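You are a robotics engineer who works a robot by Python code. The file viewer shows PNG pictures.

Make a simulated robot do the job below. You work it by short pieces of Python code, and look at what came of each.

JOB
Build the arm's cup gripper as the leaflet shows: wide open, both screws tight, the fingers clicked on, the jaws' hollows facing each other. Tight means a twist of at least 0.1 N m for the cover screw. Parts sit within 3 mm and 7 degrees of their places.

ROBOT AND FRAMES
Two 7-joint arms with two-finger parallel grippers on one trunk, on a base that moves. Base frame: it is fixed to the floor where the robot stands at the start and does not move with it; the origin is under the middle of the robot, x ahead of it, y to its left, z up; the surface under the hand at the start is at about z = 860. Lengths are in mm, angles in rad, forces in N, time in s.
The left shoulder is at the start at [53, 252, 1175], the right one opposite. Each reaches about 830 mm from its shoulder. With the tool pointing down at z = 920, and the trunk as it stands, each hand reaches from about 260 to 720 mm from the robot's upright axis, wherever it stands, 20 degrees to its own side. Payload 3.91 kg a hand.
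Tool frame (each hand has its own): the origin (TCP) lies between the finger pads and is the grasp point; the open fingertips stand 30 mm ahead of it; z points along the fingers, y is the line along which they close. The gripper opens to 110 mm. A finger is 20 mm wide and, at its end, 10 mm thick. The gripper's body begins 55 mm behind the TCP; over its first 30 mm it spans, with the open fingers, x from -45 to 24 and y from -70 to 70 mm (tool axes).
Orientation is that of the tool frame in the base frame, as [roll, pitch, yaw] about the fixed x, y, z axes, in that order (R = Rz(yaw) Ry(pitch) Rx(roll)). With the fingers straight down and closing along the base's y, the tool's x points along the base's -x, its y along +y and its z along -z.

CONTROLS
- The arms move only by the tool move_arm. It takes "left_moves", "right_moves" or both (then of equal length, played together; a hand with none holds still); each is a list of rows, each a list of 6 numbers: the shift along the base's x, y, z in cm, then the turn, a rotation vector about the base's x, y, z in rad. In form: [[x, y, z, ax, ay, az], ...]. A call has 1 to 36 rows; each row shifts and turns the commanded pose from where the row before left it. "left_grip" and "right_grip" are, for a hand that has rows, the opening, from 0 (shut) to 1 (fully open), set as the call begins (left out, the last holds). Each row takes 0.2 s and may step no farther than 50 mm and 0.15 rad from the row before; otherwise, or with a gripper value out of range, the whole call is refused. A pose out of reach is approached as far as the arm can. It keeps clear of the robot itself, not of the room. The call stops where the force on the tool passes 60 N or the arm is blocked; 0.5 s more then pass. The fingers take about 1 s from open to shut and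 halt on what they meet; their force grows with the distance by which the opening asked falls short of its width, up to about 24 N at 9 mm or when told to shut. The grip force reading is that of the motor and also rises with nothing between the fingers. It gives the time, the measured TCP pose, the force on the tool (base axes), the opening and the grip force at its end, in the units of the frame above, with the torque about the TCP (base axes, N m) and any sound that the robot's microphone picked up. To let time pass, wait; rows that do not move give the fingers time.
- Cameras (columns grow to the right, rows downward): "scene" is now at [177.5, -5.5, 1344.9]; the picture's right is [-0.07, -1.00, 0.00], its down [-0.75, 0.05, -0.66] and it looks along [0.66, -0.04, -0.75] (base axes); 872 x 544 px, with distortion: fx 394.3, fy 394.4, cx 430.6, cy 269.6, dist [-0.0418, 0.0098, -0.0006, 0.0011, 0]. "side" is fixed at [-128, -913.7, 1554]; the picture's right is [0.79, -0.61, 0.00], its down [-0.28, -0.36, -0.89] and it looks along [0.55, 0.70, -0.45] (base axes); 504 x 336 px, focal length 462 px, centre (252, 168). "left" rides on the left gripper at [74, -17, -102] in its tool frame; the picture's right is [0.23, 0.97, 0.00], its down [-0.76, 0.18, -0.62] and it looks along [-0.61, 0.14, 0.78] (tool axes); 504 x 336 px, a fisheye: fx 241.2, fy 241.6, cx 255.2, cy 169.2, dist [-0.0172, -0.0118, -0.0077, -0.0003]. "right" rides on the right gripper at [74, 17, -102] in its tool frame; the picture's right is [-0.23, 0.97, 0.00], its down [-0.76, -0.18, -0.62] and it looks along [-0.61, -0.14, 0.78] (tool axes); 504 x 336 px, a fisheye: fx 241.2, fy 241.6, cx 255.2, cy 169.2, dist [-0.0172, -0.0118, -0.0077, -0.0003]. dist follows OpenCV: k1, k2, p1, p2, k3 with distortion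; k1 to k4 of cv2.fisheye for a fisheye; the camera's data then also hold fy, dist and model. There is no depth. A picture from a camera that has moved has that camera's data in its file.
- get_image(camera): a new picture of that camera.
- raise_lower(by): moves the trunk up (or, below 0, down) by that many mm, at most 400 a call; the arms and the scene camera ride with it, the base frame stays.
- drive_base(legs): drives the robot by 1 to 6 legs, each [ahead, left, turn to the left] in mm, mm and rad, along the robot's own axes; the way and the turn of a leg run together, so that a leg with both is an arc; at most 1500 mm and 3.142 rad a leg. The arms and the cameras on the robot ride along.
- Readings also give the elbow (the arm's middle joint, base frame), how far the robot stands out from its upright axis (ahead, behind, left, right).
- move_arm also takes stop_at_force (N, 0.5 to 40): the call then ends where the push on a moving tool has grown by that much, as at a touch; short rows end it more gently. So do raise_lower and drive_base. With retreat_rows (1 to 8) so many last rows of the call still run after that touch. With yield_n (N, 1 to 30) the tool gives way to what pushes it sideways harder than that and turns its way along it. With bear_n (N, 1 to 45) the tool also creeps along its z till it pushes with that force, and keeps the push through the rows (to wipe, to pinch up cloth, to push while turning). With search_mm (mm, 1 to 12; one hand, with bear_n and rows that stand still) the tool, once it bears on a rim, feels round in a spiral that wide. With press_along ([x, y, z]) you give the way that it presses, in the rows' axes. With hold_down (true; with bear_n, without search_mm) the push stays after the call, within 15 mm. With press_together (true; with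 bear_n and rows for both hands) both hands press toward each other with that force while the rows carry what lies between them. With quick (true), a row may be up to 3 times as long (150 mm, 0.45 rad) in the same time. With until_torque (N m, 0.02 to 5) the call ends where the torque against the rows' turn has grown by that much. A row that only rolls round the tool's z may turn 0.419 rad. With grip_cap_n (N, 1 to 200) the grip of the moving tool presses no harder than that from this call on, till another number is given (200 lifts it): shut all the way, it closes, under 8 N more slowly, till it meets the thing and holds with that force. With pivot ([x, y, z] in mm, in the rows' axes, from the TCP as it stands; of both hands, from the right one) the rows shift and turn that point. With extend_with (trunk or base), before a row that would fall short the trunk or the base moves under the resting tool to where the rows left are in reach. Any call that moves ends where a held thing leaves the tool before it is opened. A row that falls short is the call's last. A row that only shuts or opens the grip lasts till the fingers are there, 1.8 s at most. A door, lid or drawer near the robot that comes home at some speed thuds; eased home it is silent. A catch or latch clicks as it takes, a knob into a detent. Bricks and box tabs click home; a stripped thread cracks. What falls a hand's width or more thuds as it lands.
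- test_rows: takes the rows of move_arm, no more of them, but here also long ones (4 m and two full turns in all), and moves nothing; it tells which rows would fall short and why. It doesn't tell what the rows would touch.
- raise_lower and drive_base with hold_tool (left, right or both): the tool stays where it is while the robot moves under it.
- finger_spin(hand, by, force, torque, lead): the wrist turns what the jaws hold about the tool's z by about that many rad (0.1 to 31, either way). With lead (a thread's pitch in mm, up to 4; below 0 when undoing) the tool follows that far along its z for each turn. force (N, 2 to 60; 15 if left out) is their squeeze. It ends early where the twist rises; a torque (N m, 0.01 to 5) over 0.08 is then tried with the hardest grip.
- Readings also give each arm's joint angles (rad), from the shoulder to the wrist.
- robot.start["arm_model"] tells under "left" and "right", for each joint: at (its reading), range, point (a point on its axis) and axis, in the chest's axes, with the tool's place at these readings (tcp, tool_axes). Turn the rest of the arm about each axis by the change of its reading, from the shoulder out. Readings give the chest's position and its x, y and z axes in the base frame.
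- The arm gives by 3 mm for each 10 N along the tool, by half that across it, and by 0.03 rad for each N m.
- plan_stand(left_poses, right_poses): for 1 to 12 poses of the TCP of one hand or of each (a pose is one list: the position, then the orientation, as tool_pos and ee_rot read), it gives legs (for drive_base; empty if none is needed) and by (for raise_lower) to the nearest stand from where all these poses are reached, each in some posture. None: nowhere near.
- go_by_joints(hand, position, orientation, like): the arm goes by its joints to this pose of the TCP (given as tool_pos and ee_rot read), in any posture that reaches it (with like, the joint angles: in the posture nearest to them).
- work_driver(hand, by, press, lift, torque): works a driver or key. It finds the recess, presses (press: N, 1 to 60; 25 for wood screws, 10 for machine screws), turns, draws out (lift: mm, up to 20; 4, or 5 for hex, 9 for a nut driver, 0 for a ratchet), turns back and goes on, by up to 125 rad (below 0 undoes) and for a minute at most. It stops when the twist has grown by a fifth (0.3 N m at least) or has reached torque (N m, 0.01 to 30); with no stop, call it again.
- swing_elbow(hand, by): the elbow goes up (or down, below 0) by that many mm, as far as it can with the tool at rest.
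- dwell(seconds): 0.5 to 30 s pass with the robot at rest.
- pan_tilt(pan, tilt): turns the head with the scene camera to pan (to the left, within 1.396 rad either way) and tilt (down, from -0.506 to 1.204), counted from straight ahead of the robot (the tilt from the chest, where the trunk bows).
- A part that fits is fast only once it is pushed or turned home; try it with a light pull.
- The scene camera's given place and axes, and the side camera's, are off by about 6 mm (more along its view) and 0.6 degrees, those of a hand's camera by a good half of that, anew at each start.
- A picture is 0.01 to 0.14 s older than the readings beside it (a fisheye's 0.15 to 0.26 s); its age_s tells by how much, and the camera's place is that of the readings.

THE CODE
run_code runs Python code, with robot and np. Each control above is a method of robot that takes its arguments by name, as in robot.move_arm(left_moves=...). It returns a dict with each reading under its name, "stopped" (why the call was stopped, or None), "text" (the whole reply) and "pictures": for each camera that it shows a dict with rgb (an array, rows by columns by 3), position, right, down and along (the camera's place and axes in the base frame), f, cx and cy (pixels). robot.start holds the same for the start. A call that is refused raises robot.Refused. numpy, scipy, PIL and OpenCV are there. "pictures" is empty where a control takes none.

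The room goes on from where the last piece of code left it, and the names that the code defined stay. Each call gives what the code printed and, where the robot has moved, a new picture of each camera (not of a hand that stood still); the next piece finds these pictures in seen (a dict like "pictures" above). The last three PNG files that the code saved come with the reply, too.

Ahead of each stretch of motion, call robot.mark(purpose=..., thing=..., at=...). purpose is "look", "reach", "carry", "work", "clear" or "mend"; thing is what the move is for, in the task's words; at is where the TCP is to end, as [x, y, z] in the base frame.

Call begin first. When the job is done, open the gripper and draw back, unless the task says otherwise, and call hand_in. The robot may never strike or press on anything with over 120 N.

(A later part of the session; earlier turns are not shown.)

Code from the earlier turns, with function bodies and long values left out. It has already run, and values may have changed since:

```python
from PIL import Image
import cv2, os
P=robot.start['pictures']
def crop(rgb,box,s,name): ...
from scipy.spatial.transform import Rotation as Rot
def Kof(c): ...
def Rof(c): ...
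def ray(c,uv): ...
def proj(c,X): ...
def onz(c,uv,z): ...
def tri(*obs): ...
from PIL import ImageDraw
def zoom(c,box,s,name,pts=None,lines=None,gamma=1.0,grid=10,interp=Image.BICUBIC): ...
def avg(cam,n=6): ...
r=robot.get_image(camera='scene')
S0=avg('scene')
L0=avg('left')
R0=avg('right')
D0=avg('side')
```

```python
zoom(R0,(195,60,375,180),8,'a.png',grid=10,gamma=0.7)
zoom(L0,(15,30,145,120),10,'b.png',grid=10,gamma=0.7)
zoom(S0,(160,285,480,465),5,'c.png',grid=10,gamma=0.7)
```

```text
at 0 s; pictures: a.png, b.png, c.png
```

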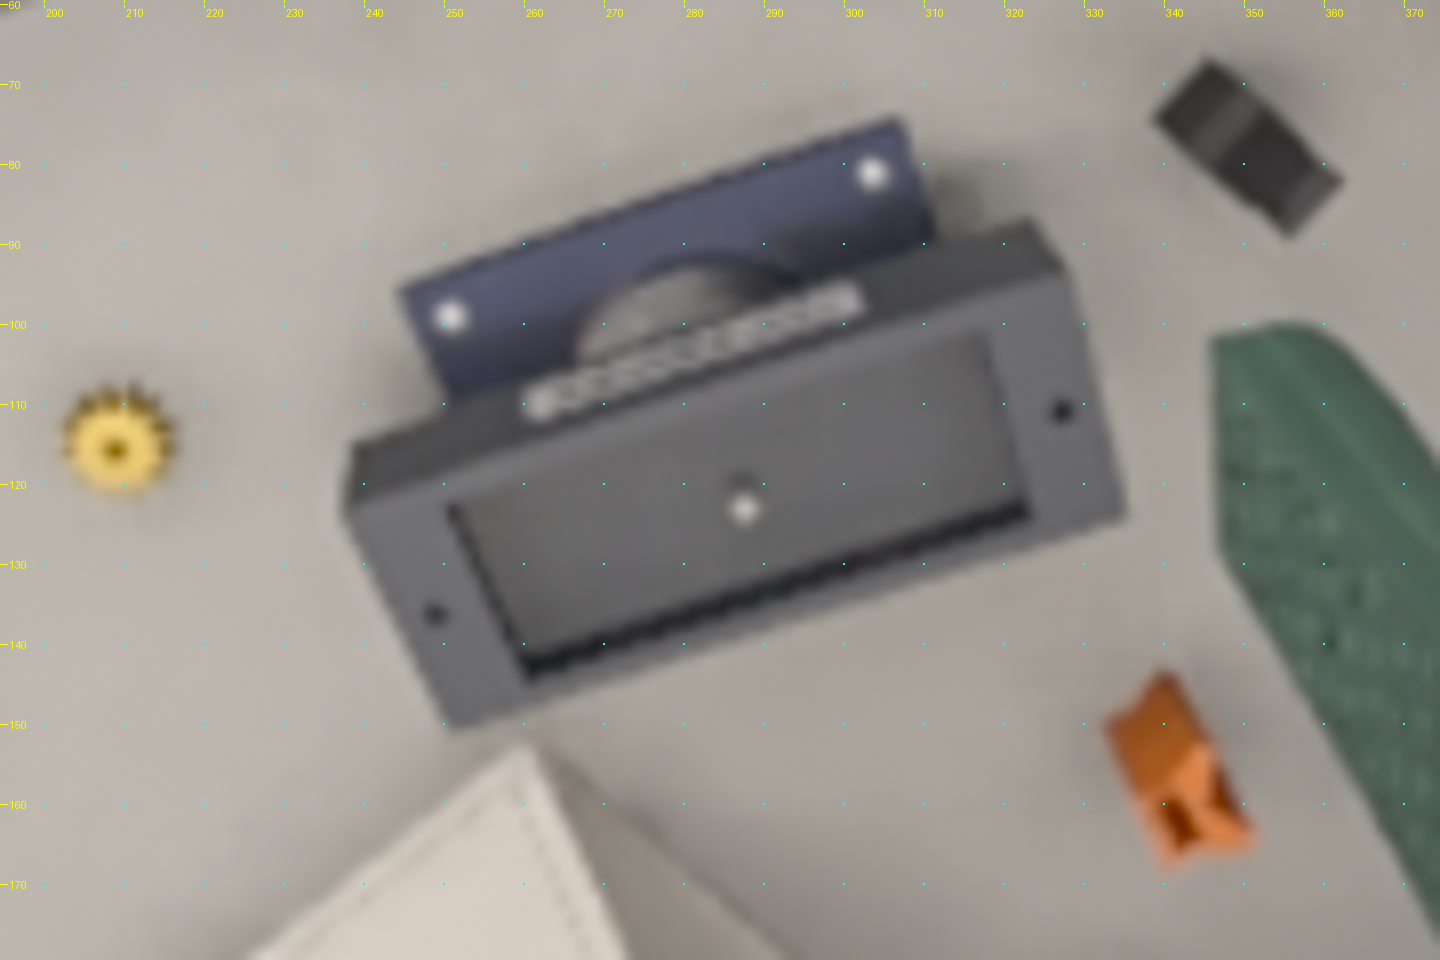

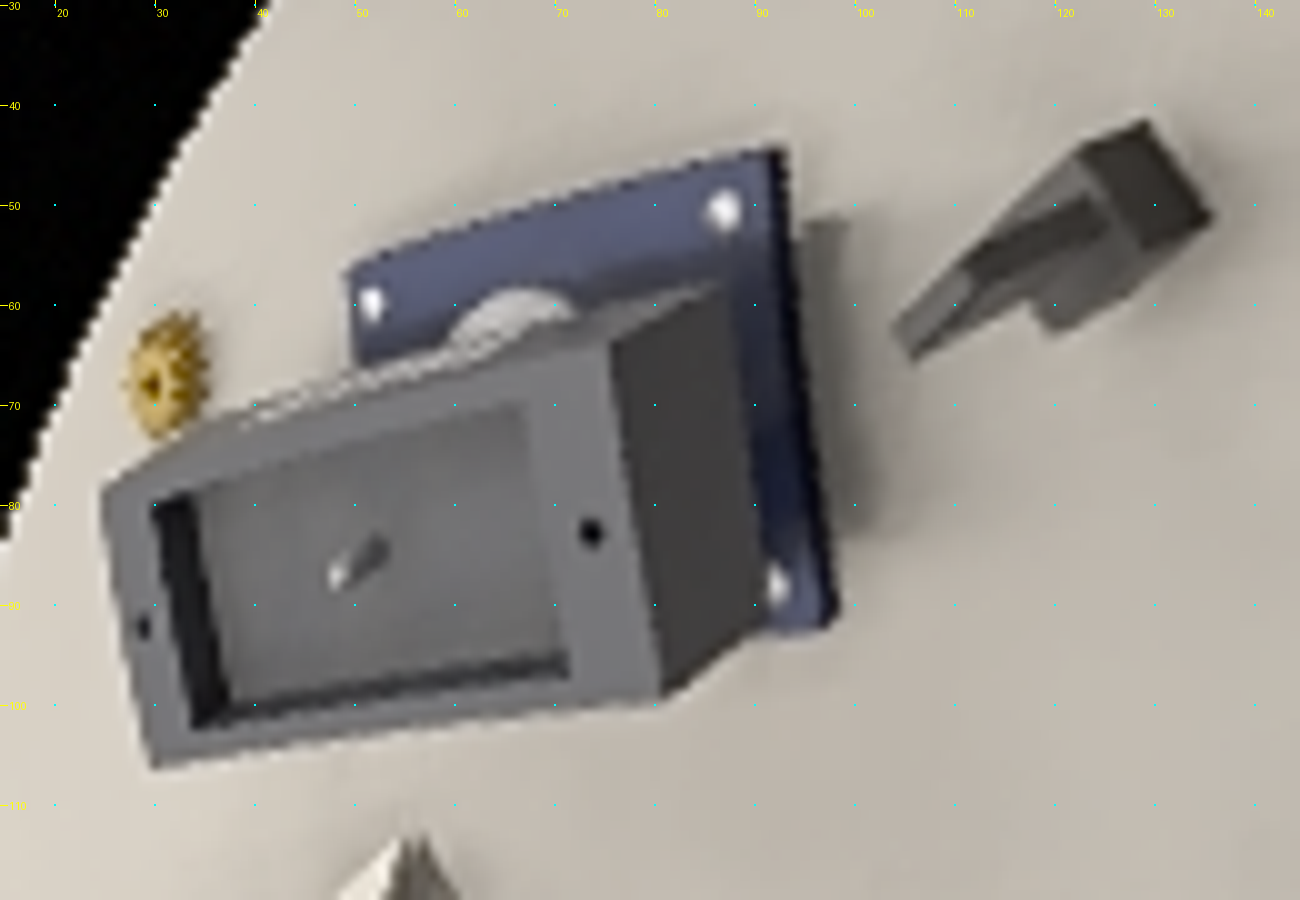

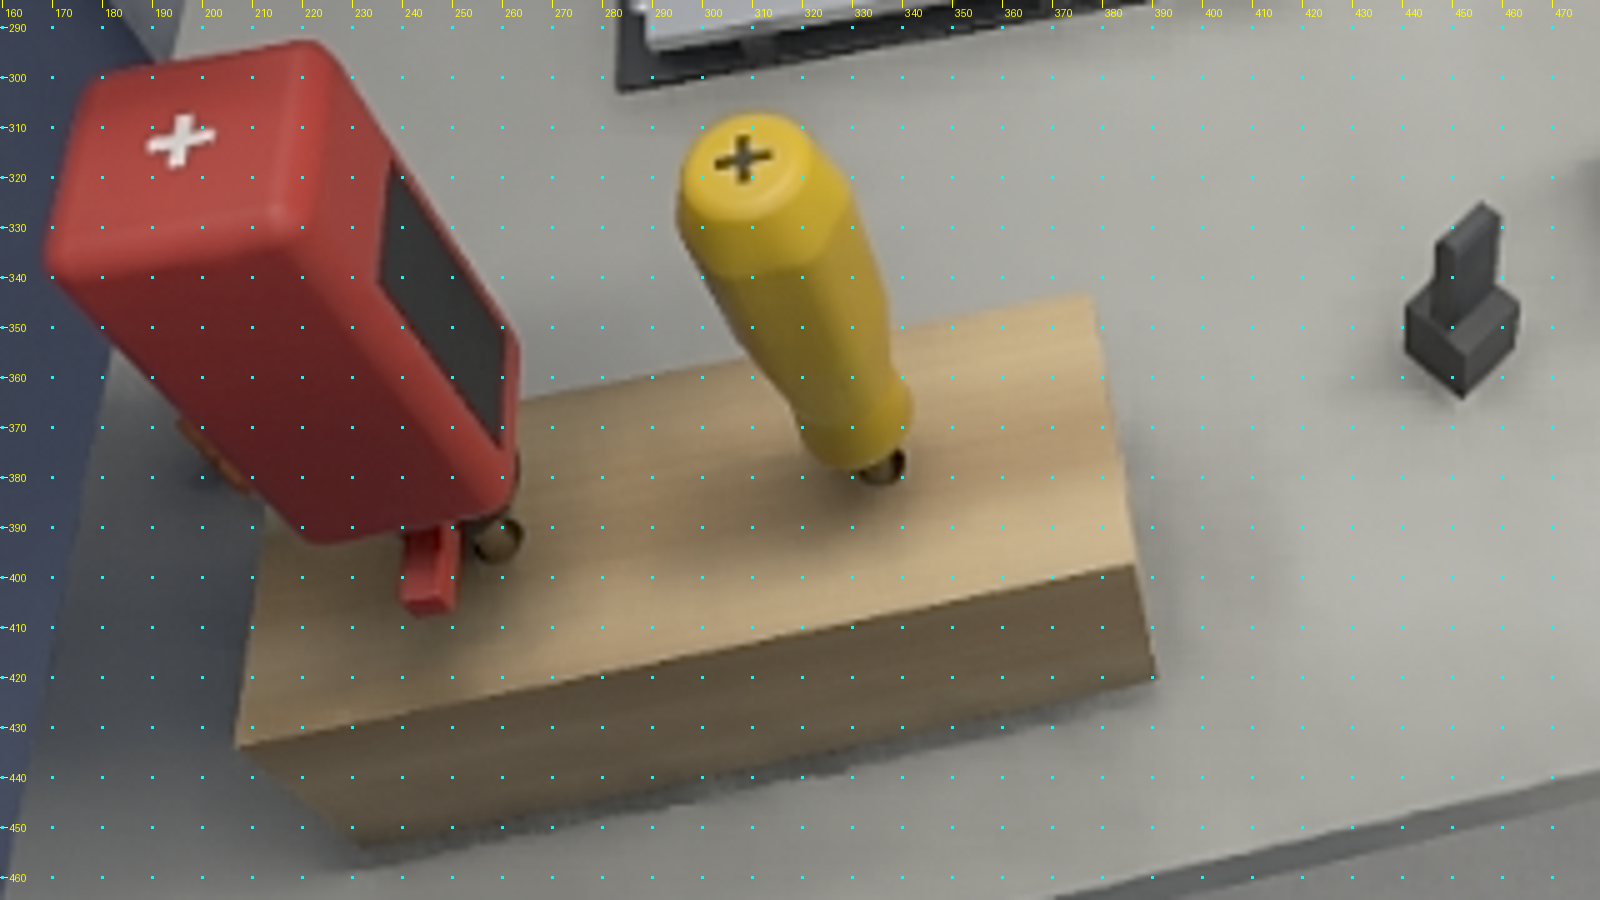

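```python
from scipy.optimize import least_squares
V={'S0':('scene',S0),'L0':('left',L0),'R0':('right',R0),'D0':('side',D0)}
OB={
'S0':dict(hL=(496.4,300.9),hR=(590,283),pin=(543.9,292.2),cBL=(483,285.6),cBR=(586.2,266.5),cFR=(606.7,298.6),cFL=(496.8,320.4),
  pBL=(499,286.3),pBR=(575.1,272.3),pFR=(590.6,297.4),pFL=(510.6,313.4),bFL=(510.5,347.5),bFR=(577,333.6),gear=(631.3,321),
  vL=(294.8,277),vR=(380.1,262.8),red=(195.7,312.5),yel=(308.2,316.2),wFR=(386.4,397.4),wBR=(378,343.3),wFRb=(390.8,420.3),wFL=(206.5,434),
  s1=(403.8,250.8),s2=(407.6,266.1),leaf=(558.5,271.5),lf2=(481.7,210.6),vBL=(289.3,264.4),vFL=(288.6,292.3),vBR=(383.3,249.4),vFR=(388.5,275.4)),
'R0':dict(hL=(327.2,110.8),hR=(248.8,136.2),pin=(287.5,123),cBL=(335.5,124.3),cBR=(251,151),cFR=(237,123.5),cFL=(327.8,93),
  pBL=(323.6,124.2),pBR=(260.2,145),pFR=(250.2,122.5),bFL=(303.5,81),bFR=(250.8,99),gear=(208.9,115.7),vL=(437.2,128.3),yel=(477.4,74.6),wFR=(402.3,33.5),wBR=(408.3,73),wFRb=(383,28),leaf=(260,152),lf2=(314,197.3)),
'L0':dict(hL=(73.6,82.7),hR=(28.8,92.2),pin=(48.2,87),cBL=(80.8,99.4),cBR=(29.6,106.5),cFR=(24.6,78.3),cFL=(75.4,64),
  pBL=(71.4,97.1),pBR=(33.8,102.5),pFR=(29.6,80),bFL=(86.9,50.4),bFR=(51.7,59.8),gear=(29.6,68),vL=(249.8,154.7),vR=(172.8,149.8),red=(324.5,59),yel=(183.1,38.4),wBR=(168.8,54.5),wFL=(335.6,12),leaf=(56,113),
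  vBL=(254.3,168.4),vFL=(257,139.8),vBR=(169.5,163)),
'D0':dict(hR=(290.4,228.2),pin=(269.3,218.3),cBR=(300.6,225),cFR=(285.3,234.8),cFL=(239.6,210.8),bFL=(245,237.7),bFR=(274.7,254.6),gear=(302.2,269.2),vL=(221.3,172.9),vR=(251.6,187),yel=(174.6,147),wFR=(181.8,200.2),wBR=(201.3,190.8),wFRb=(182.8,222.3),leaf=(312.5,239.7)),
}
CAMS=['scene','side','left','right']
CAL={k:np.zeros(6) for k in CAMS}
def corr(name,c,cal=None):
    e=(cal or CAL)[name]
    R=Rof(c); u,s,vt=np.linalg.svd(R); R=u@vt
    c2=dict(c); c2['position']=np.array(c['position'])+e[:3]@R
    R2=Rot.from_rotvec(e[3:]).as_matrix().T@R
    c2['right'],c2['down'],c2['along']=R2
    return c2
SIG={'scene':[4,4,6,.007,.007,.007],'side':[4,4,8,.007,.007,.007],'left':[2.2,2.2,3,.004,.004,.004],'right':[2.2,2.2,3,.004,.004,.004]}
EXTRA=[]
def BA(verbose=True):
    global CAL,PT
    names=sorted({n for v in OB for n in OB[v] if sum(n in OB[w] for w in OB)>1})
    X0=[tri(*[(corr(*V[v]),OB[v][n]) for v in OB if n in OB[v]])[0] for n in names]
    def unpack(x):
        return {k:x[6*i:6*i+6]*SIG[k] for i,k in enumerate(CAMS)},dict(zip(names,x[24:].reshape(-1,3)))
    def res(x,out=None):
        cal,pt=unpack(x); r=[x[:24]]
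        for v in OB:
            ns=[n for n in OB[v] if n in pt]
            if not ns: continue
            e=proj(corr(*V[v],cal),[pt[n] for n in ns])-np.array([OB[v][n] for n in ns])
            if out is not None: out[v]=dict(zip(ns,e))
            r.append(e.ravel()/0.35)
        for f in EXTRA: r.append(np.atleast_1d(f(pt,cal)))
        return np.concatenate(r)
    s=least_squares(res,np.r_[np.concatenate([CAL[k]/SIG[k] for k in CAMS]),np.ravel(X0)],loss='soft_l1',f_scale=2)
    CAL,PT=unpack(s.x); o={}; res(s.x,o)
    cov=np.linalg.inv(s.jac.T@s.jac); sd=np.sqrt(np.diag(cov))
    if verbose:
        for i,k in enumerate(CAMS): print(k,CAL[k][:3],np.degrees(CAL[k][3:]),'sd',sd[6*i:6*i+3]*SIG[k][:3])
        for i,n in enumerate(names): print(n,PT[n],sd[24+3*i:27+3*i])
        for v in o: print(v,'rms',np.sqrt(np.mean(np.square(list(o[v].values())))).round(2),{n:e.round(1).tolist() for n,e in o[v].items() if abs(e).max()>.8})
top=['hL','hR','cBL','cBR','cFR','cFL','pBL','pBR','pFR']
EXTRA.append(lambda pt,cal:np.array([pt[n][2]-pt['hL'][2] for n in top[1:]])/0.2)
EXTRA.append(lambda pt,cal:np.array([pt[n][2]-pt['vL'][2] for n in ['vR','vBL','vFL','vBR']])/0.2)
BA()
```

```text
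scene [-1.45 -3.36  4.16] [-0.27  0.46  0.56] sd [1.8  1.68 2.44]
side [-2.4   0.38 -1.92] [ 0.06 -0.01 -0.07] sd [3.3  3.17 6.56]
left [ 0.64 -0.27 -3.23] [-0.07  0.08 -0.18] sd [1.85 1.62 2.47]
right [-0.79  0.07  3.48] [ 0.12  0.03 -0.09] sd [1.73 1.54 2.35]
bFL [ 450.48 -136.25  866.8 ] [2.37 1.83 3.5 ]
bFR [ 465.15 -235.47  866.39] [2.45 2.11 3.5 ]
cBL [ 510.15 -101.34  932.89] [2.49 1.74 3.1 ]
cBR [ 532.13 -251.13  932.89] [2.63 2.16 3.1 ]
cFL [ 453.36 -109.31  932.8 ] [2.28 1.72 3.1 ]
cFR [ 475.05 -259.55  932.85] [2.39 2.14 3.1 ]
gear [ 476.95 -319.39  870.  ] [2.52 2.45 3.49]
hL [ 483.23 -114.13  932.88] [2.38 1.73 3.09]
hR [ 502.73 -246.79  932.87] [2.49 2.11 3.1 ]
leaf [ 584.86 -244.66  862.51] [3.   2.24 3.68]
lf2 [ 741.22 -144.21  866.73] [5.09 2.2  4.81]
pBL [ 507.07 -122.13  932.89] [2.49 1.76 3.1 ]
pBR [ 523.32 -232.55  932.88] [2.59 2.09 3.1 ]
pFR [ 478.6  -238.86  932.89] [2.4  2.08 3.1 ]
pin [ 492.93 -180.49  931.75] [2.46 1.89 3.17]
red [ 379.06  170.94 1085.53] [2.07 2.17 2.65]
vBL [617.91 187.05 881.71] [3.35 2.55 3.72]
vBR [639.92  36.86 881.73] [3.42 2.   3.72]
vFL [560.28 178.63 881.74] [3.   2.45 3.72]
vL [590.66 173.71 881.72] [3.13 2.44 3.72]
vR [610.03  42.11 881.72] [3.2  1.97 3.72]
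wBR [434.2   39.67 930.12] [2.27 1.78 3.2 ]
wFL [338.48 217.48 929.36] [2.16 2.49 3.42]
wFR [365.19  29.79 930.03] [2.14 1.76 3.27]
wFRb [365.7   30.5  860.59] [2.22 1.84 3.69]
yel [ 389.9    88.19 1055.89] [2.05 1.8  2.58]
S0 rms 0.16 {}
R0 rms 0.18 {}
L0 rms 0.19 {}
D0 rms 0.18 {}
at 0 s; pictures: none, as the robot has not moved
```

```python
S=corr('scene',S0);D=corr('side',D0);L=corr('left',L0);R=corr('right',R0)
def height(c,top,bot,z0):
    B=onz(c,bot,z0); d=ray(c,top); t=np.dot(B[:2]-c['position'][:2],d[:2])/np.dot(d[:2],d[:2]); return B,c['position']+d*t
print('pocket depth',height(S,(572.7,277.3),(575.1,272.3),932.9))
print('rackA bar',height(S,(430.4,205.4),(430.6,210.3),860.5), height(S,(457.3,222.6),(457.2,227.4),860.5))
for p in [(430.4,205.4),(457.3,222.6),(460,220),(440.6,207.2),(447,202.7)]: print(p,onz(S,p,869))
print('post A',tri((S,(441.7,190.6)),(D,(316.6,181.2))))
print('post B',tri((S,(322.7,201.2)),(D,(266.9,157.5))))
for p in [(437.2,190.6),(441.8,188),(446.3,190.8),(441.9,193.5),(319.2,199.3),(325.8,198.5),(326.6,203.2),(319.8,204)]: print(p,onz(S,p,896))
print('finger far',tri((S,(400.4,175)),(D,(304.6,162.8))))
print('finger near',tri((S,(453.2,329.8)),(D,(226.2,206)),(R,(357.7,84)),(L,(107.5,60.5))))
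for p in [(440.5,354.8),(452,364.2),(462.8,353.6),(394.6,201.5),(401.3,206.6),(409.7,202)]: print(p,onz(S,p,860.5))
print(height(S,(452.5,356),(452,364.2),860.5))
print('jaw',tri((S,(456.9,246)),(D,(282.8,197.8)),(R,(342,162.6)),(L,(107.8,148.3))))
for p in [(442.7,242.3),(444,240.5),(457.2,239.3),(465.2,249.8),(454.7,256.6),(452.2,256.3),(452.3,247.6),(452.4,243),(456,241.4),(461.5,249),(458,250.6)]: print(p,onz(S,p,892))
print('s1',tri((S,(403.8,250.8)),(D,(266,188.3))),tri((S,(407.6,266.1)),(D,(258,193.3))))
# leaflet
q=[tri((S,(520.5,75.3)),(D,(333.3,123.5)))[0],tri((S,(689.5,20.3)),(R,(0,0)))[0] ,PT['leaf']]
src=np.float32([(333.3,123.5),(512,146.5),(495.3,279),(312.5,239.7)]);dst=np.float32([(0,0),(1600,0),(1600,1130),(0,1130)])
Image.fromarray(np.clip(cv2.warpPerspective(D0['rgb'],cv2.getPerspectiveTransform(src,dst),(1600,1130),flags=cv2.INTER_CUBIC),0,255).astype(np.uint8)).save('a.png')
print('leaf TL',q[0],'BR',onz(S,(696.5,182),860.5),onz(D,(495.3,279),860.5))
src=np.float32([(520.5,75.3),(689.5,20.3),(696.5,182),(558.5,271.5)])
Image.fromarray(np.clip(cv2.warpPerspective(S0['rgb'],cv2.getPerspectiveTransform(src,dst),(1600,1130),flags=cv2.INTER_CUBIC),0,255).astype(np.uint8)).save('b.png')
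def ortho(c,cx,cy,z,w,h,s,name,yaw=0,gamma=1,grid=10,lines=None):
    # picture: up = direction yaw from +x, left = yaw from +y
    u,v=np.meshgrid((np.arange(int(w*s))+.5)/s-w/2,(np.arange(int(h*s))+.5)/s-h/2)
    a=np.array([np.cos(yaw),np.sin(yaw)]);b=np.array([-np.sin(yaw),np.cos(yaw)])
    XY=np.array([cx,cy])-v[...,None]*a-u[...,None]*b
    p=proj(c,np.dstack([XY,np.full(u.shape,z)]).reshape(-1,3)).reshape(u.shape+(2,)).astype(np.float32)
    rgb=cv2.remap(np.asarray(c['rgb'],np.float32),p[...,0],p[...,1],cv2.INTER_CUBIC)
    im=Image.fromarray((255*(np.clip(rgb,0,255)/255)**gamma).astype(np.uint8)); d=ImageDraw.Draw(im)
    T=lambda A,B:((w/2-B)*s,(h/2-A)*s)
    if grid:
        for A in np.arange(-(h//2//grid)*grid,h/2,grid):
            d.text((2,T(A,0)[1]-5),'%g'%A,fill=(255,255,0))
            for B in np.arange(-(w//2//grid)*grid,w/2,grid):
                x,y=T(A,B); k=2 if A==0 and B==0 else .7; d.rectangle([x-k,y-k,x+k,y+k],fill=(0,255,255))
        for B in np.arange(-(w//2//grid)*grid,w/2,grid): d.text((T(0,B)[0]-5,2),'%g'%B,fill=(255,255,0))
    if lines is not None:
        for Ln in lines: d.line([T(*q) for q in Ln],fill=(255,0,255))
    if name: im.save(name)
    return im
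ortho(S,600,0,861,900,700,1.6,'c.png',grid=50)
```

```text
pocket depth (array([ 523.12, -232.55,  932.9 ]), array([ 523.34, -232.22,  921.95]))
rackA bar (array([756.47, -50.06, 860.5 ]), array([756.5 , -49.69, 872.31])) (array([705.25, -94.16, 860.5 ]), array([705.32, -93.77, 872.02]))
(430.4, 205.4) [760.53 -50.01 869.  ]
(457.3, 222.6) [708.67 -94.34 869.  ]
(460, 220) [ 715.24 -100.08  869.  ]
(440.6, 207.2) [753.77 -68.59 869.  ]
(447, 202.7) [765.94 -81.92 869.  ]
post A (array([767.9 , -71.46, 897.06]), [[-0.0, -0.3], [-0.1, 0.2]])
post B (array([752.37, 143.81, 899.16]), [[-0.0, -0.3], [-0.1, 0.1]])
(437.2, 190.6) [769.09 -63.27 896.  ]
(441.8, 188) [776.21 -72.49 896.  ]
(446.3, 190.8) [767.15 -79.93 896.  ]
(441.9, 193.5) [759.83 -71.06 896.  ]
(319.2, 199.3) [761.64 151.67 896.  ]
(325.8, 198.5) [762.92 139.91 896.  ]
(326.6, 203.2) [749.28 137.15 896.  ]
(319.8, 204) [748.07 149.13 896.  ]
finger far (array([786.67,   2.54, 923.34]), [[-0.0, -0.7], [-0.2, 0.4]])
finger near (array([450.49, -54.72, 921.57]), [[0.4, 0.4], [-0.1, -0.0], [0.2, 0.8], [0.3, -0.5]])
(440.5, 354.8) [451.01 -39.28 860.5 ]
(452, 364.2) [435.53 -53.41 860.5 ]
(462.8, 353.6) [450.38 -70.11 860.5 ]
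(394.6, 201.5) [788.23  17.19 860.5 ]
(401.3, 206.6) [771.84   4.73 860.5 ]
(409.7, 202) [784.31 -11.84 860.5 ]
(array([435.53, -53.41, 860.5 ]), array([435.58, -53.16, 882.88]))
jaw (array([623.11, -82.21, 896.85]), [[0.4, -0.3], [-0.4, 0.1], [-0.4, -0.3], [0.3, 0.7]])
(442.7, 242.3) [637.63 -60.34 892.  ]
(444, 240.5) [641.62 -62.88 892.  ]
(457.2, 239.3) [642.68 -84.74 892.  ]
(465.2, 249.8) [617.81 -94.51 892.  ]
(454.7, 256.6) [604.32 -75.98 892.  ]
(452.2, 256.3) [605.28 -72.13 892.  ]
(452.3, 247.6) [624.36 -74.52 892.  ]
(452.4, 243) [634.76 -75.89 892.  ]
(456, 241.4) [637.97 -82.18 892.  ]
(461.5, 249) [620.05 -88.85 892.  ]
(458, 250.6) [616.96 -82.81 892.  ]
s1 (array([632.69,   3.46, 884.88]), [[0.0, -1.0], [-0.3, 0.4]]) (array([599.51,  -1.23, 882.56]), [[0.0, -0.4], [-0.1, 0.2]])
leaf TL [ 712.17 -167.2  1124.41] BR [ 804.96 -607.29  860.5 ] [ 807.42 -603.85  860.5 ]
at 0 s; pictures: a.png, b.png, c.png
```

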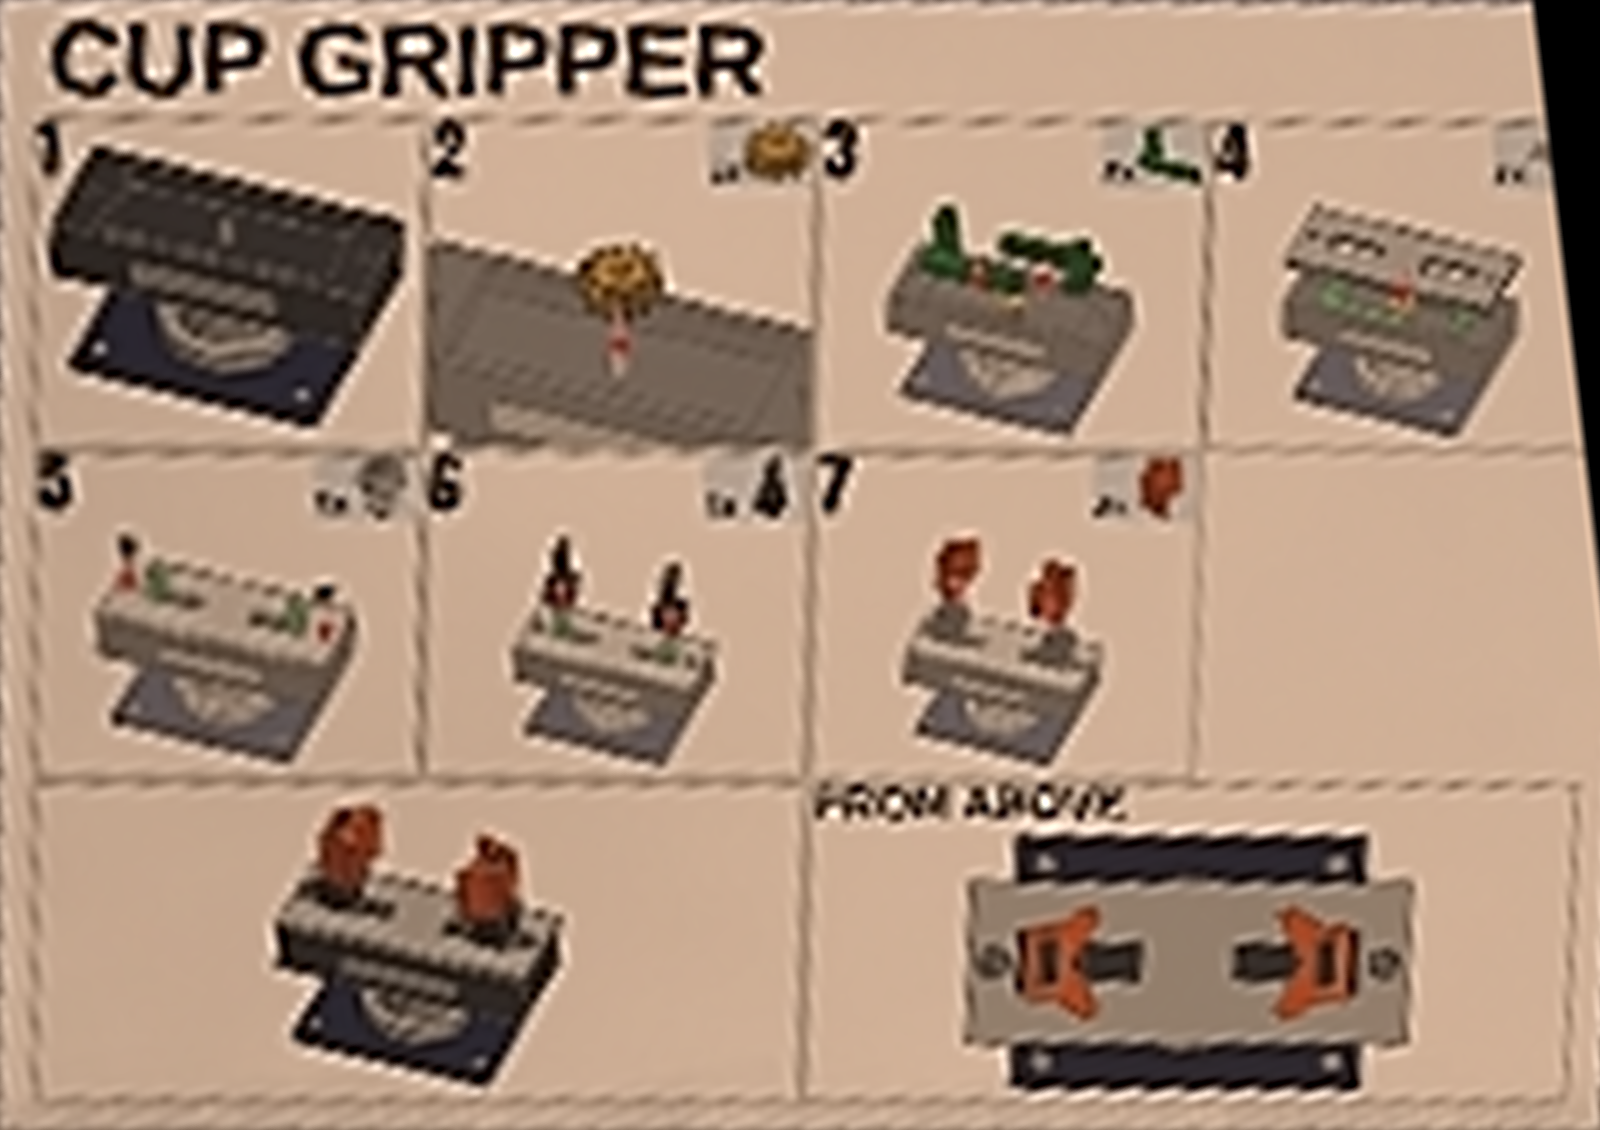

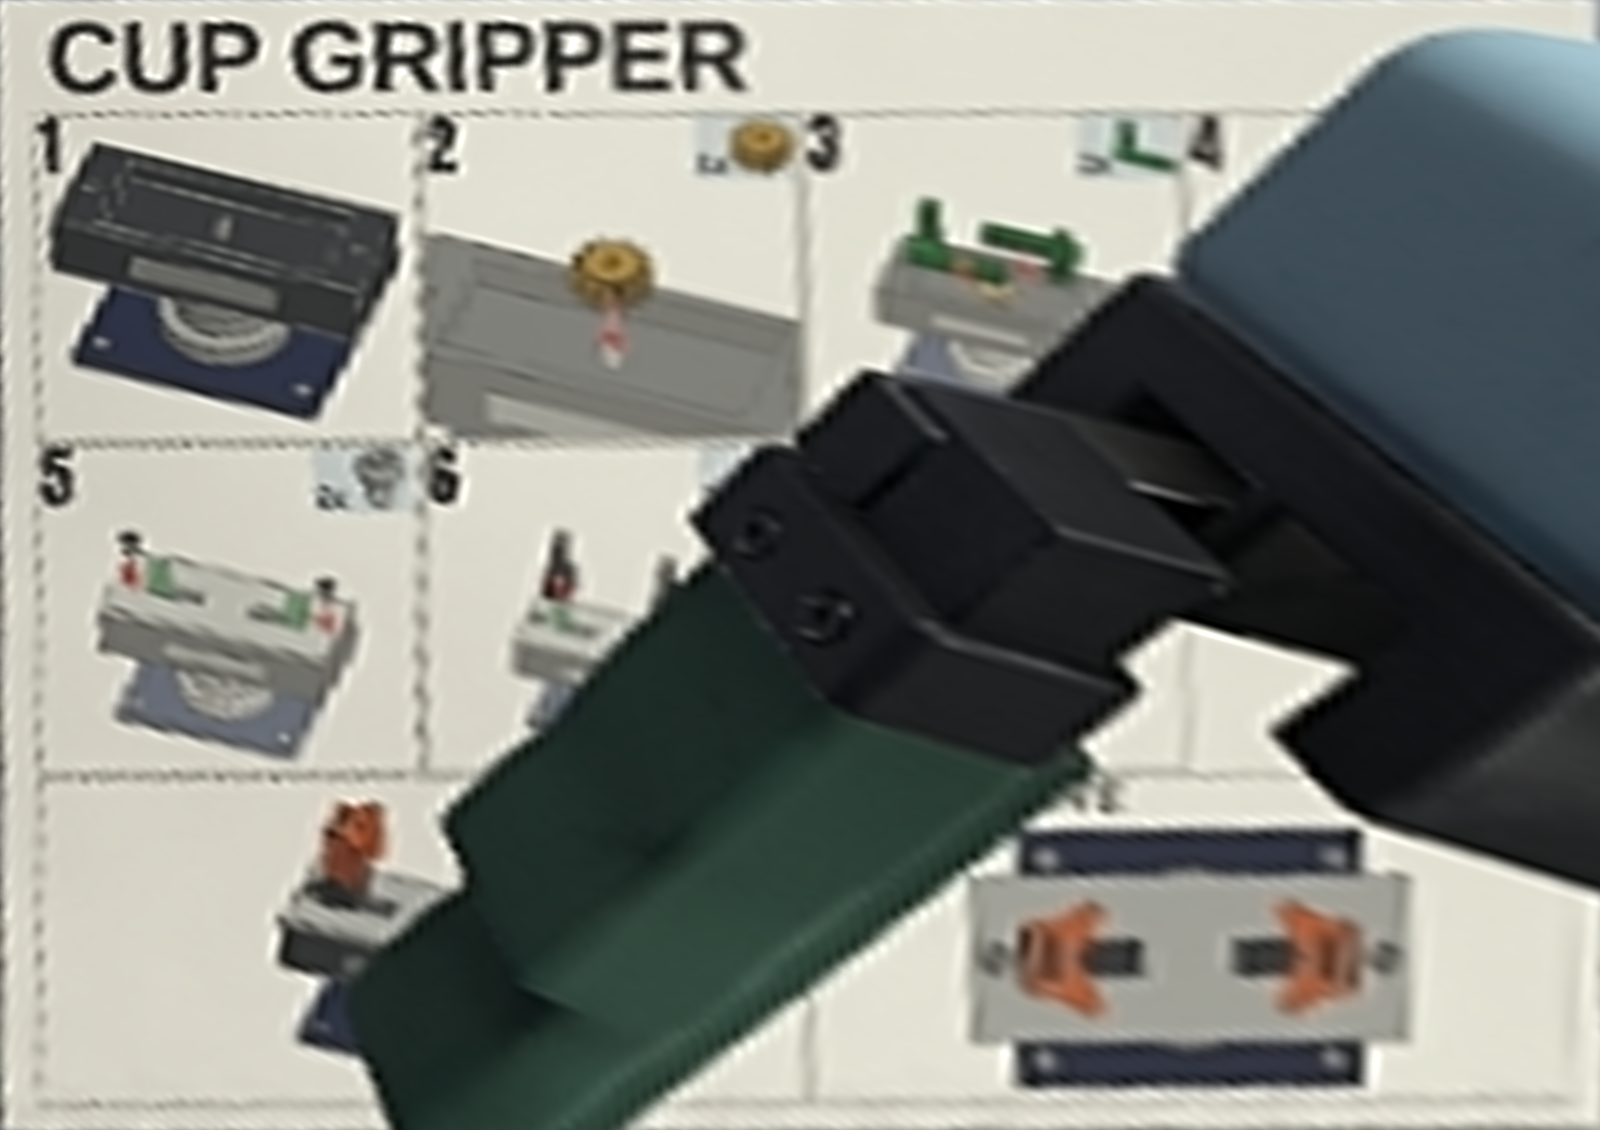

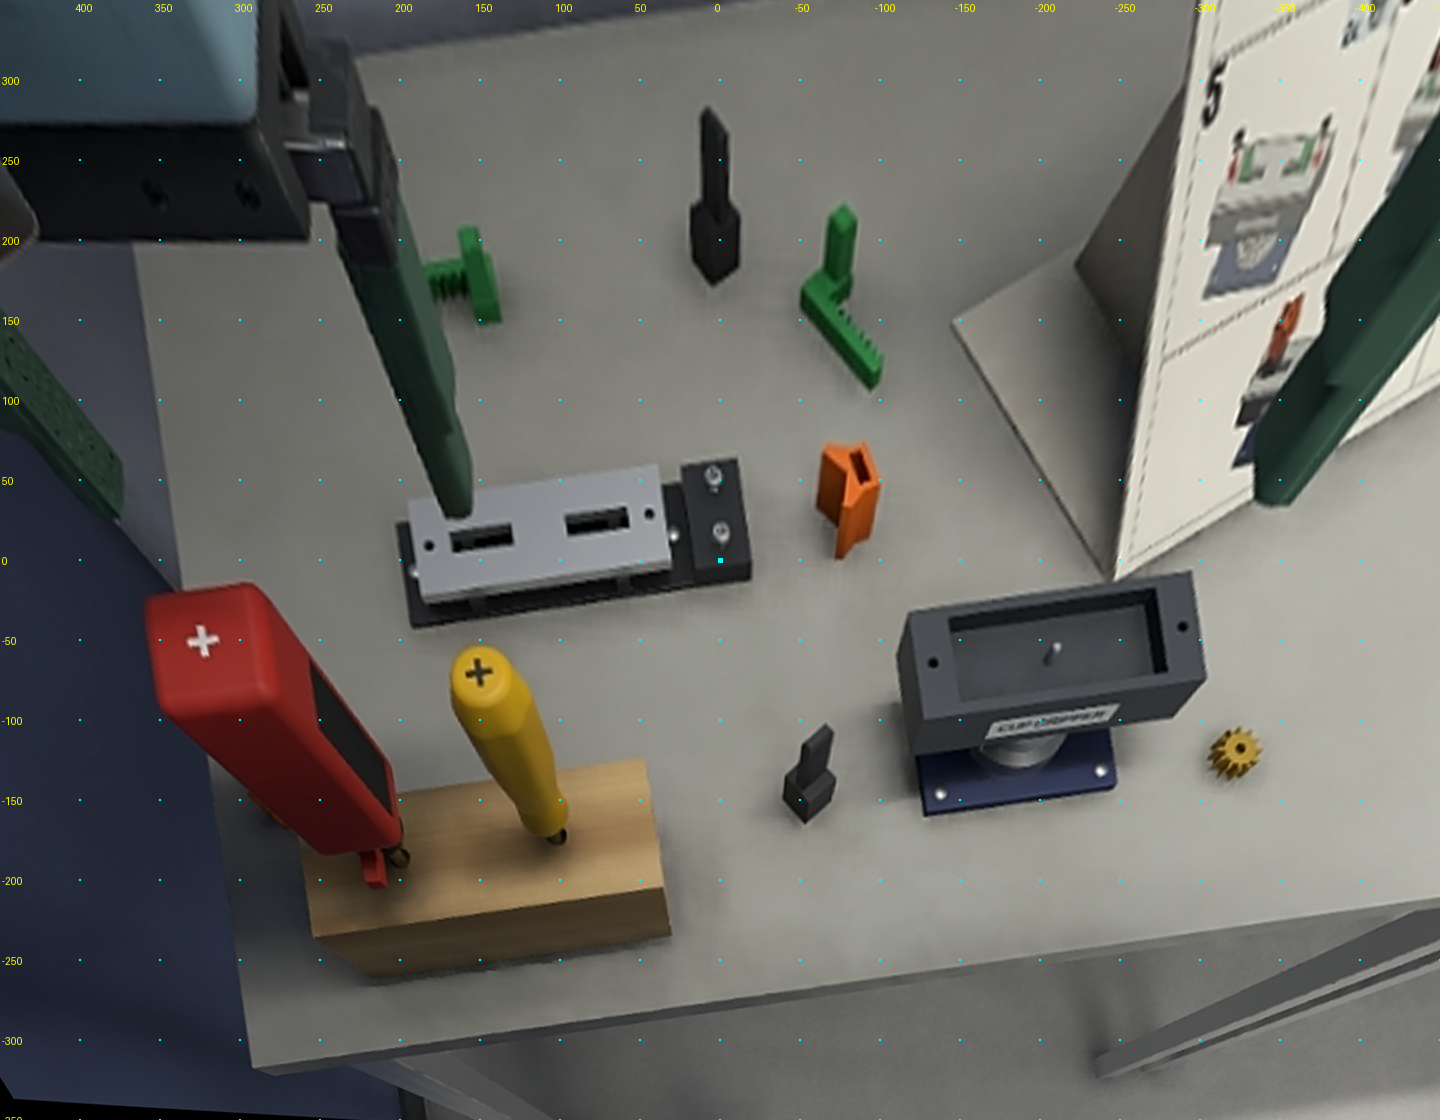

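```python
RD=Rot.from_euler('xyz',[np.pi,0,np.pi])
def Rp(psi): return Rot.from_euler('z',psi,degrees=True)*RD
def pose(p,psi): return [float(x) for x in p]+Rp(psi).as_euler('xyz').tolist()
print('jaw2',onz(L,(328.8,97),896))
tests=dict(rackA=pose((768,-71,903),-49.5),rackB=pose((752,144,903),5),fingF=pose((786,2,915),-50),hl=pose((486,-134,964),8.4),hr=pose((500,-227,964),8.4),
 cover=pose((600,108,900),-81.6),coverP=pose((493,-180,960),-81.6),drv=pose((379,171,1060),8.4),drvUp=pose((379,171,1140),8.4),scr=pose((632,3,1070),0),scrR=pose((503,-247,1140),-20),jaw2=pose((445,255,900),0),gear=pose((477,-319,892),8),jaw1=pose((623,-82,900),-70),fingN=pose((450,-55,915),45))
for k,p in tests.items():
    print(k,'| L',robot.plan_stand(left_poses=[p])['text'].replace('\n',' '),'| R',robot.plan_stand(right_poses=[p])['text'].replace('\n',' '))
print(robot.plan_stand(left_poses=[tests[k] for k in 'rackA rackB fingF hl hr cover coverP drv drvUp scr scrR jaw2'.split()],right_poses=[tests[k] for k in 'gear hl hr fingN'.split()]))
print('legs',onz(S,(630,478),0),onz(S,(838,412),0),onz(S,(152,513),860.5),onz(S,(790,357),860.5))
zoom(S0,(100,380,872,544),2,'a.png',grid=50,gamma=.6)
zoom(D0,(0,0,504,336),3,'b.png',grid=50,gamma=.6)
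```

```text
jaw2 [455.44 258.85 896.  ]
rackA | L legs: [[225.0, -225.0, 0.0]] by: 0.0 | R legs: [[75.0, 0.0, 0.0], [0.0, 0.0, 0.524]] by: -100.0
rackB | L legs: [[225.0, -75.0, 0.0]] by: 0.0 | R legs: [[75.0, 0.0, 0.0], [0.0, 0.0, 1.047]] by: 0.0
fingF | L legs: [[225.0, -225.0, 0.0]] by: 0.0 | R legs: [[150.0, -75.0, 0.0], [0.0, 0.0, 0.524]] by: -100.0
hl | L legs: [[75.0, -75.0, 0.0]] by: 0.0 | R legs: [] by: 0.0
hr | L legs: [[75.0, -150.0, 0.0]] by: 0.0 | R legs: [] by: 0.0
cover | L legs: [[75.0, 0.0, 0.0]] by: 0.0 | R legs: [[75.0, 0.0, 0.0], [0.0, 0.0, 0.262]] by: -100.0
coverP | L legs: [[75.0, -75.0, 0.0]] by: 0.0 | R legs: [] by: 0.0
drv | L legs: [] by: 0.0 | R legs: [[0.0, 75.0, 0.0]] by: -100.0
drvUp | L legs: [] by: 0.0 | R legs: [[0.0, 75.0, 0.0]] by: 0.0
scr | L legs: [[150.0, -75.0, 0.0]] by: 0.0 | R legs: [[75.0, 0.0, 0.0], [0.0, 0.0, 0.262]] by: 0.0
scrR | L legs: [[150.0, -150.0, 0.0]] by: 0.0 | R legs: [] by: 0.0
jaw2 | L legs: [] by: 0.0 | R legs: [[0.0, 150.0, 0.0], [0.0, 0.0, 0.262]] by: 0.0
gear | L legs: [[150.0, -150.0, 0.0]] by: 0.0 | R legs: [] by: 0.0
jaw1 | L legs: [[150.0, -75.0, 0.0]] by: 0.0 | R legs: [[75.0, 0.0, 0.0]] by: -100.0
fingN | L legs: [] by: 0.0 | R legs: [] by: 0.0
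{'stopped': None, 'text': 'legs: None\nby: None', 'legs': None, 'by': None, 'pictures': {}}
legs [ 443.8  -652.28    0.  ] [  577.78 -1479.95     0.  ] [281.85 290.71 860.5 ] [ 404.61 -526.14  860.5 ]
at 0 s; pictures: scene, side, a.png, b.png
```

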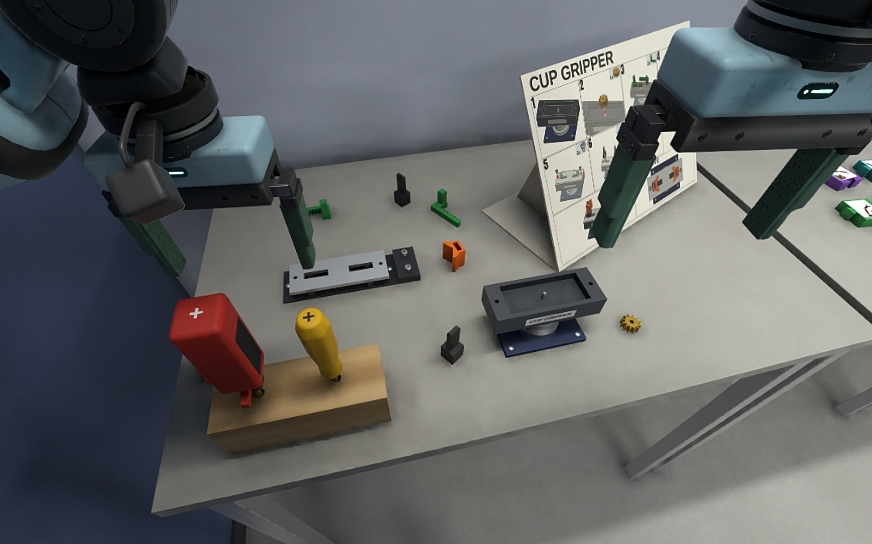

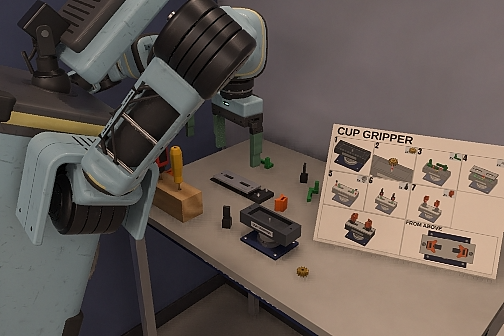

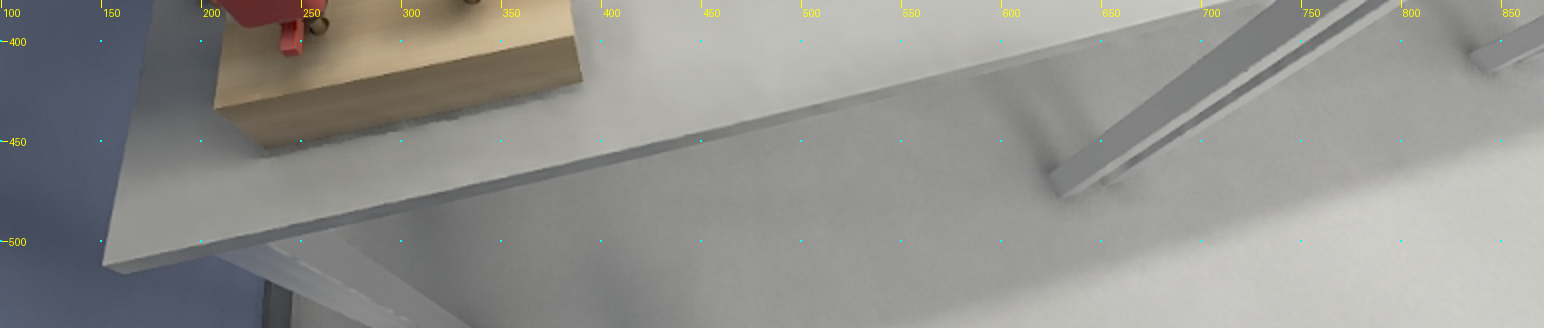

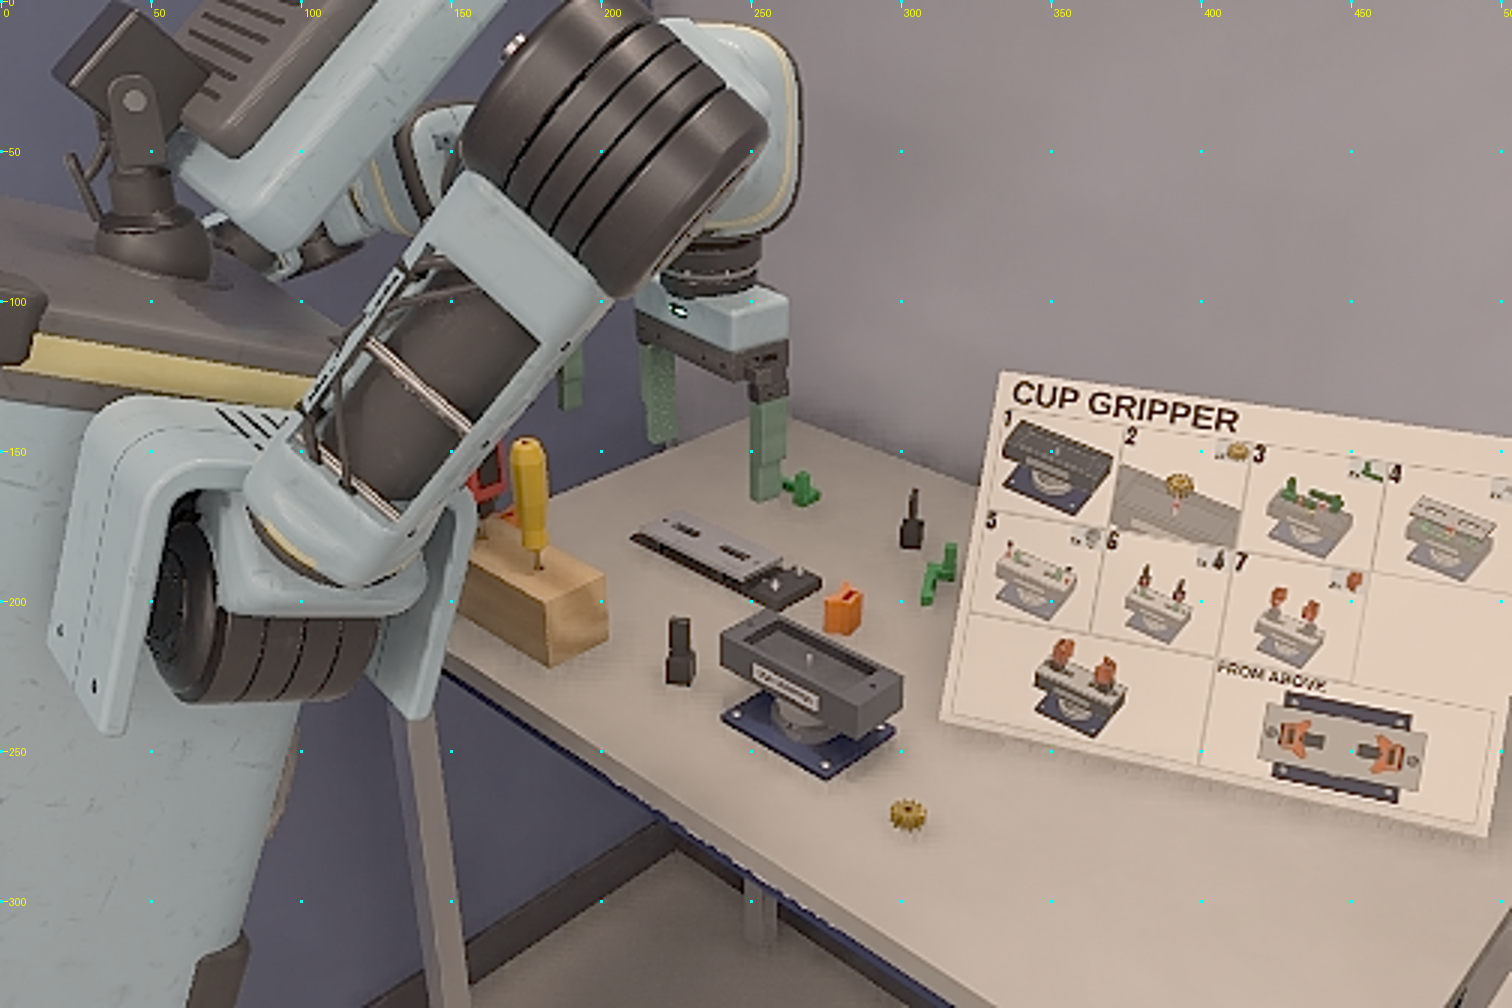

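```python
def ony(c,uv,y):
    d=ray(c,uv);o=c['position'];return o+d*(y-o[1])/d[1]
print('wall corner',onz(D,(226,283),0),onz(D,(160,317),0),onz(D,(300,318),0), 'scene',onz(S,(246,530),0))
print('leg',ony(D,(141,280),240),ony(D,(148,280),230),ony(D,(148,335),240))
print('shoulder px',proj(D,[53,-252,1175]),proj(D,[175.6,-428.2,1429.5]),proj(D,[177,-5,1345]))
for p in [(100,235),(83,310),(80,335),(105,135),(120,115)]: print(p,ony(D,p,-150),ony(D,p,-100),ony(D,p,0))
for p in [(70,233),(137,238),(37,244)]: print(p,ony(D,p,-252),ony(D,p,-300))
print(robot.test_rows(left_moves=[[16,-4,-20,0,0,0]]))
print(robot.test_rows(left_moves=[[31,0,-20,0,0,0]]))
print(robot.test_rows(right_moves=[[10,-11,-28,0,0,0.15]]))
AM=robot.start['arm_model']
def FK(h,q,chest=None):
    m=AM[h];Rr=np.eye(3);t=np.zeros(3);pts=[]
    for i in range(7):
        p=np.array(m['point'][i]);a=np.array(m['axis'][i]);pts.append(Rr@p+t)
        Ri=Rot.from_rotvec(a/np.linalg.norm(a)*(q[i]-m['at'][i])).as_matrix()
        t=t+Rr@(p-Ri@p);Rr=Rr@Ri
    pts.append(Rr@np.array(m['tcp'])+t);Rt=Rr@np.array(m['tool_axes']).T
    cp,ca=chest;ca=np.array(ca).T
    return np.array(pts)@ca.T+cp,ca@Rt
ch0=(np.array(robot.start['chest position']),robot.start['chest axes'])
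print(FK('left',robot.start['left_joint angles'],ch0))
```

```text
wall corner [874.07 591.45   0.  ] [503.86 586.41   0.  ] [1004.53  190.88    0.  ] scene [396.47 520.78   0.  ]
leg [307.23 240.   550.57] [326.87 230.   547.07] [305.36 240.   306.15]
shoulder px [ 89.04 200.97] [206.78  49.43] [91.69 55.08]
(100, 235) [  90.14 -150.   1036.85] [ 104.62 -100.   1002.96] [133.58  -0.   935.18]
(83, 310) [  30.93 -150.    879.46] [  41.54 -100.    835.26] [ 62.75  -0.   746.87]
(80, 335) [  15.   -150.    820.73] [  24.56 -100.    772.69] [ 43.69  -0.   676.61]
(105, 135) [ 129.53 -150.   1235.84] [ 146.59 -100.   1214.97] [ 180.71    0.   1173.24]
(120, 115) [ 161.96 -150.   1266.38] [ 181.14 -100.   1247.51] [ 219.5     0.   1209.78]
(70, 233) [  14.75 -252.   1129.5 ] [   4.18 -300.   1160.33]
(137, 238) [ 123.51 -252.   1072.57] [ 105.04 -300.   1107.53]
(37, 244) [ -35.52 -252.   1130.46] [ -42.45 -300.   1161.22]
{'stopped': None, 'text': 'every row is in reach', 'every row is in reach': '', 'pictures': {}}
{'stopped': None, 'text': 'left hand would fall short: row 1 (row 1: the arm is stretched; short by 74.0 mm and 0.0 rad; no clear posture reaches the last pose from here; it does with the base 100.0 mm ahead and 0.0 to the left and the trunk moved by -150.0; with extend_with the robot looks for a place from which the rows are in reach)', 'left hand would fall short': 'row 1 (row 1: the arm is stretched; short by 74.0 mm and 0.0 rad; no clear posture reaches the last pose from here; it does with the base 100.0 mm ahead and 0.0 to the left and the trunk moved by -150.0; with extend_with the robot looks for a place from which the rows are in reach)', 'pictures': {}}
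{'stopped': None, 'text': 'every row is in reach', 'every row is in reach': '', 'pictures': {}}
(array([[  53.53,  181.7 , 1174.54],
       [  53.53,  251.7 , 1174.54],
       [ 135.22,  309.15, 1175.63],
       [ 341.65,  420.26, 1189.14],
       [ 392.03,  338.77, 1226.45],
       [ 438.56,  147.79, 1297.18],
       [ 438.56,  147.78, 1242.19],
       [ 438.55,  147.56, 1107.15]]), array([[-1.,  0.,  0.],
       [ 0.,  1., -0.],
       [-0., -0., -1.]]))
at 0 s; pictures: scene, side
```

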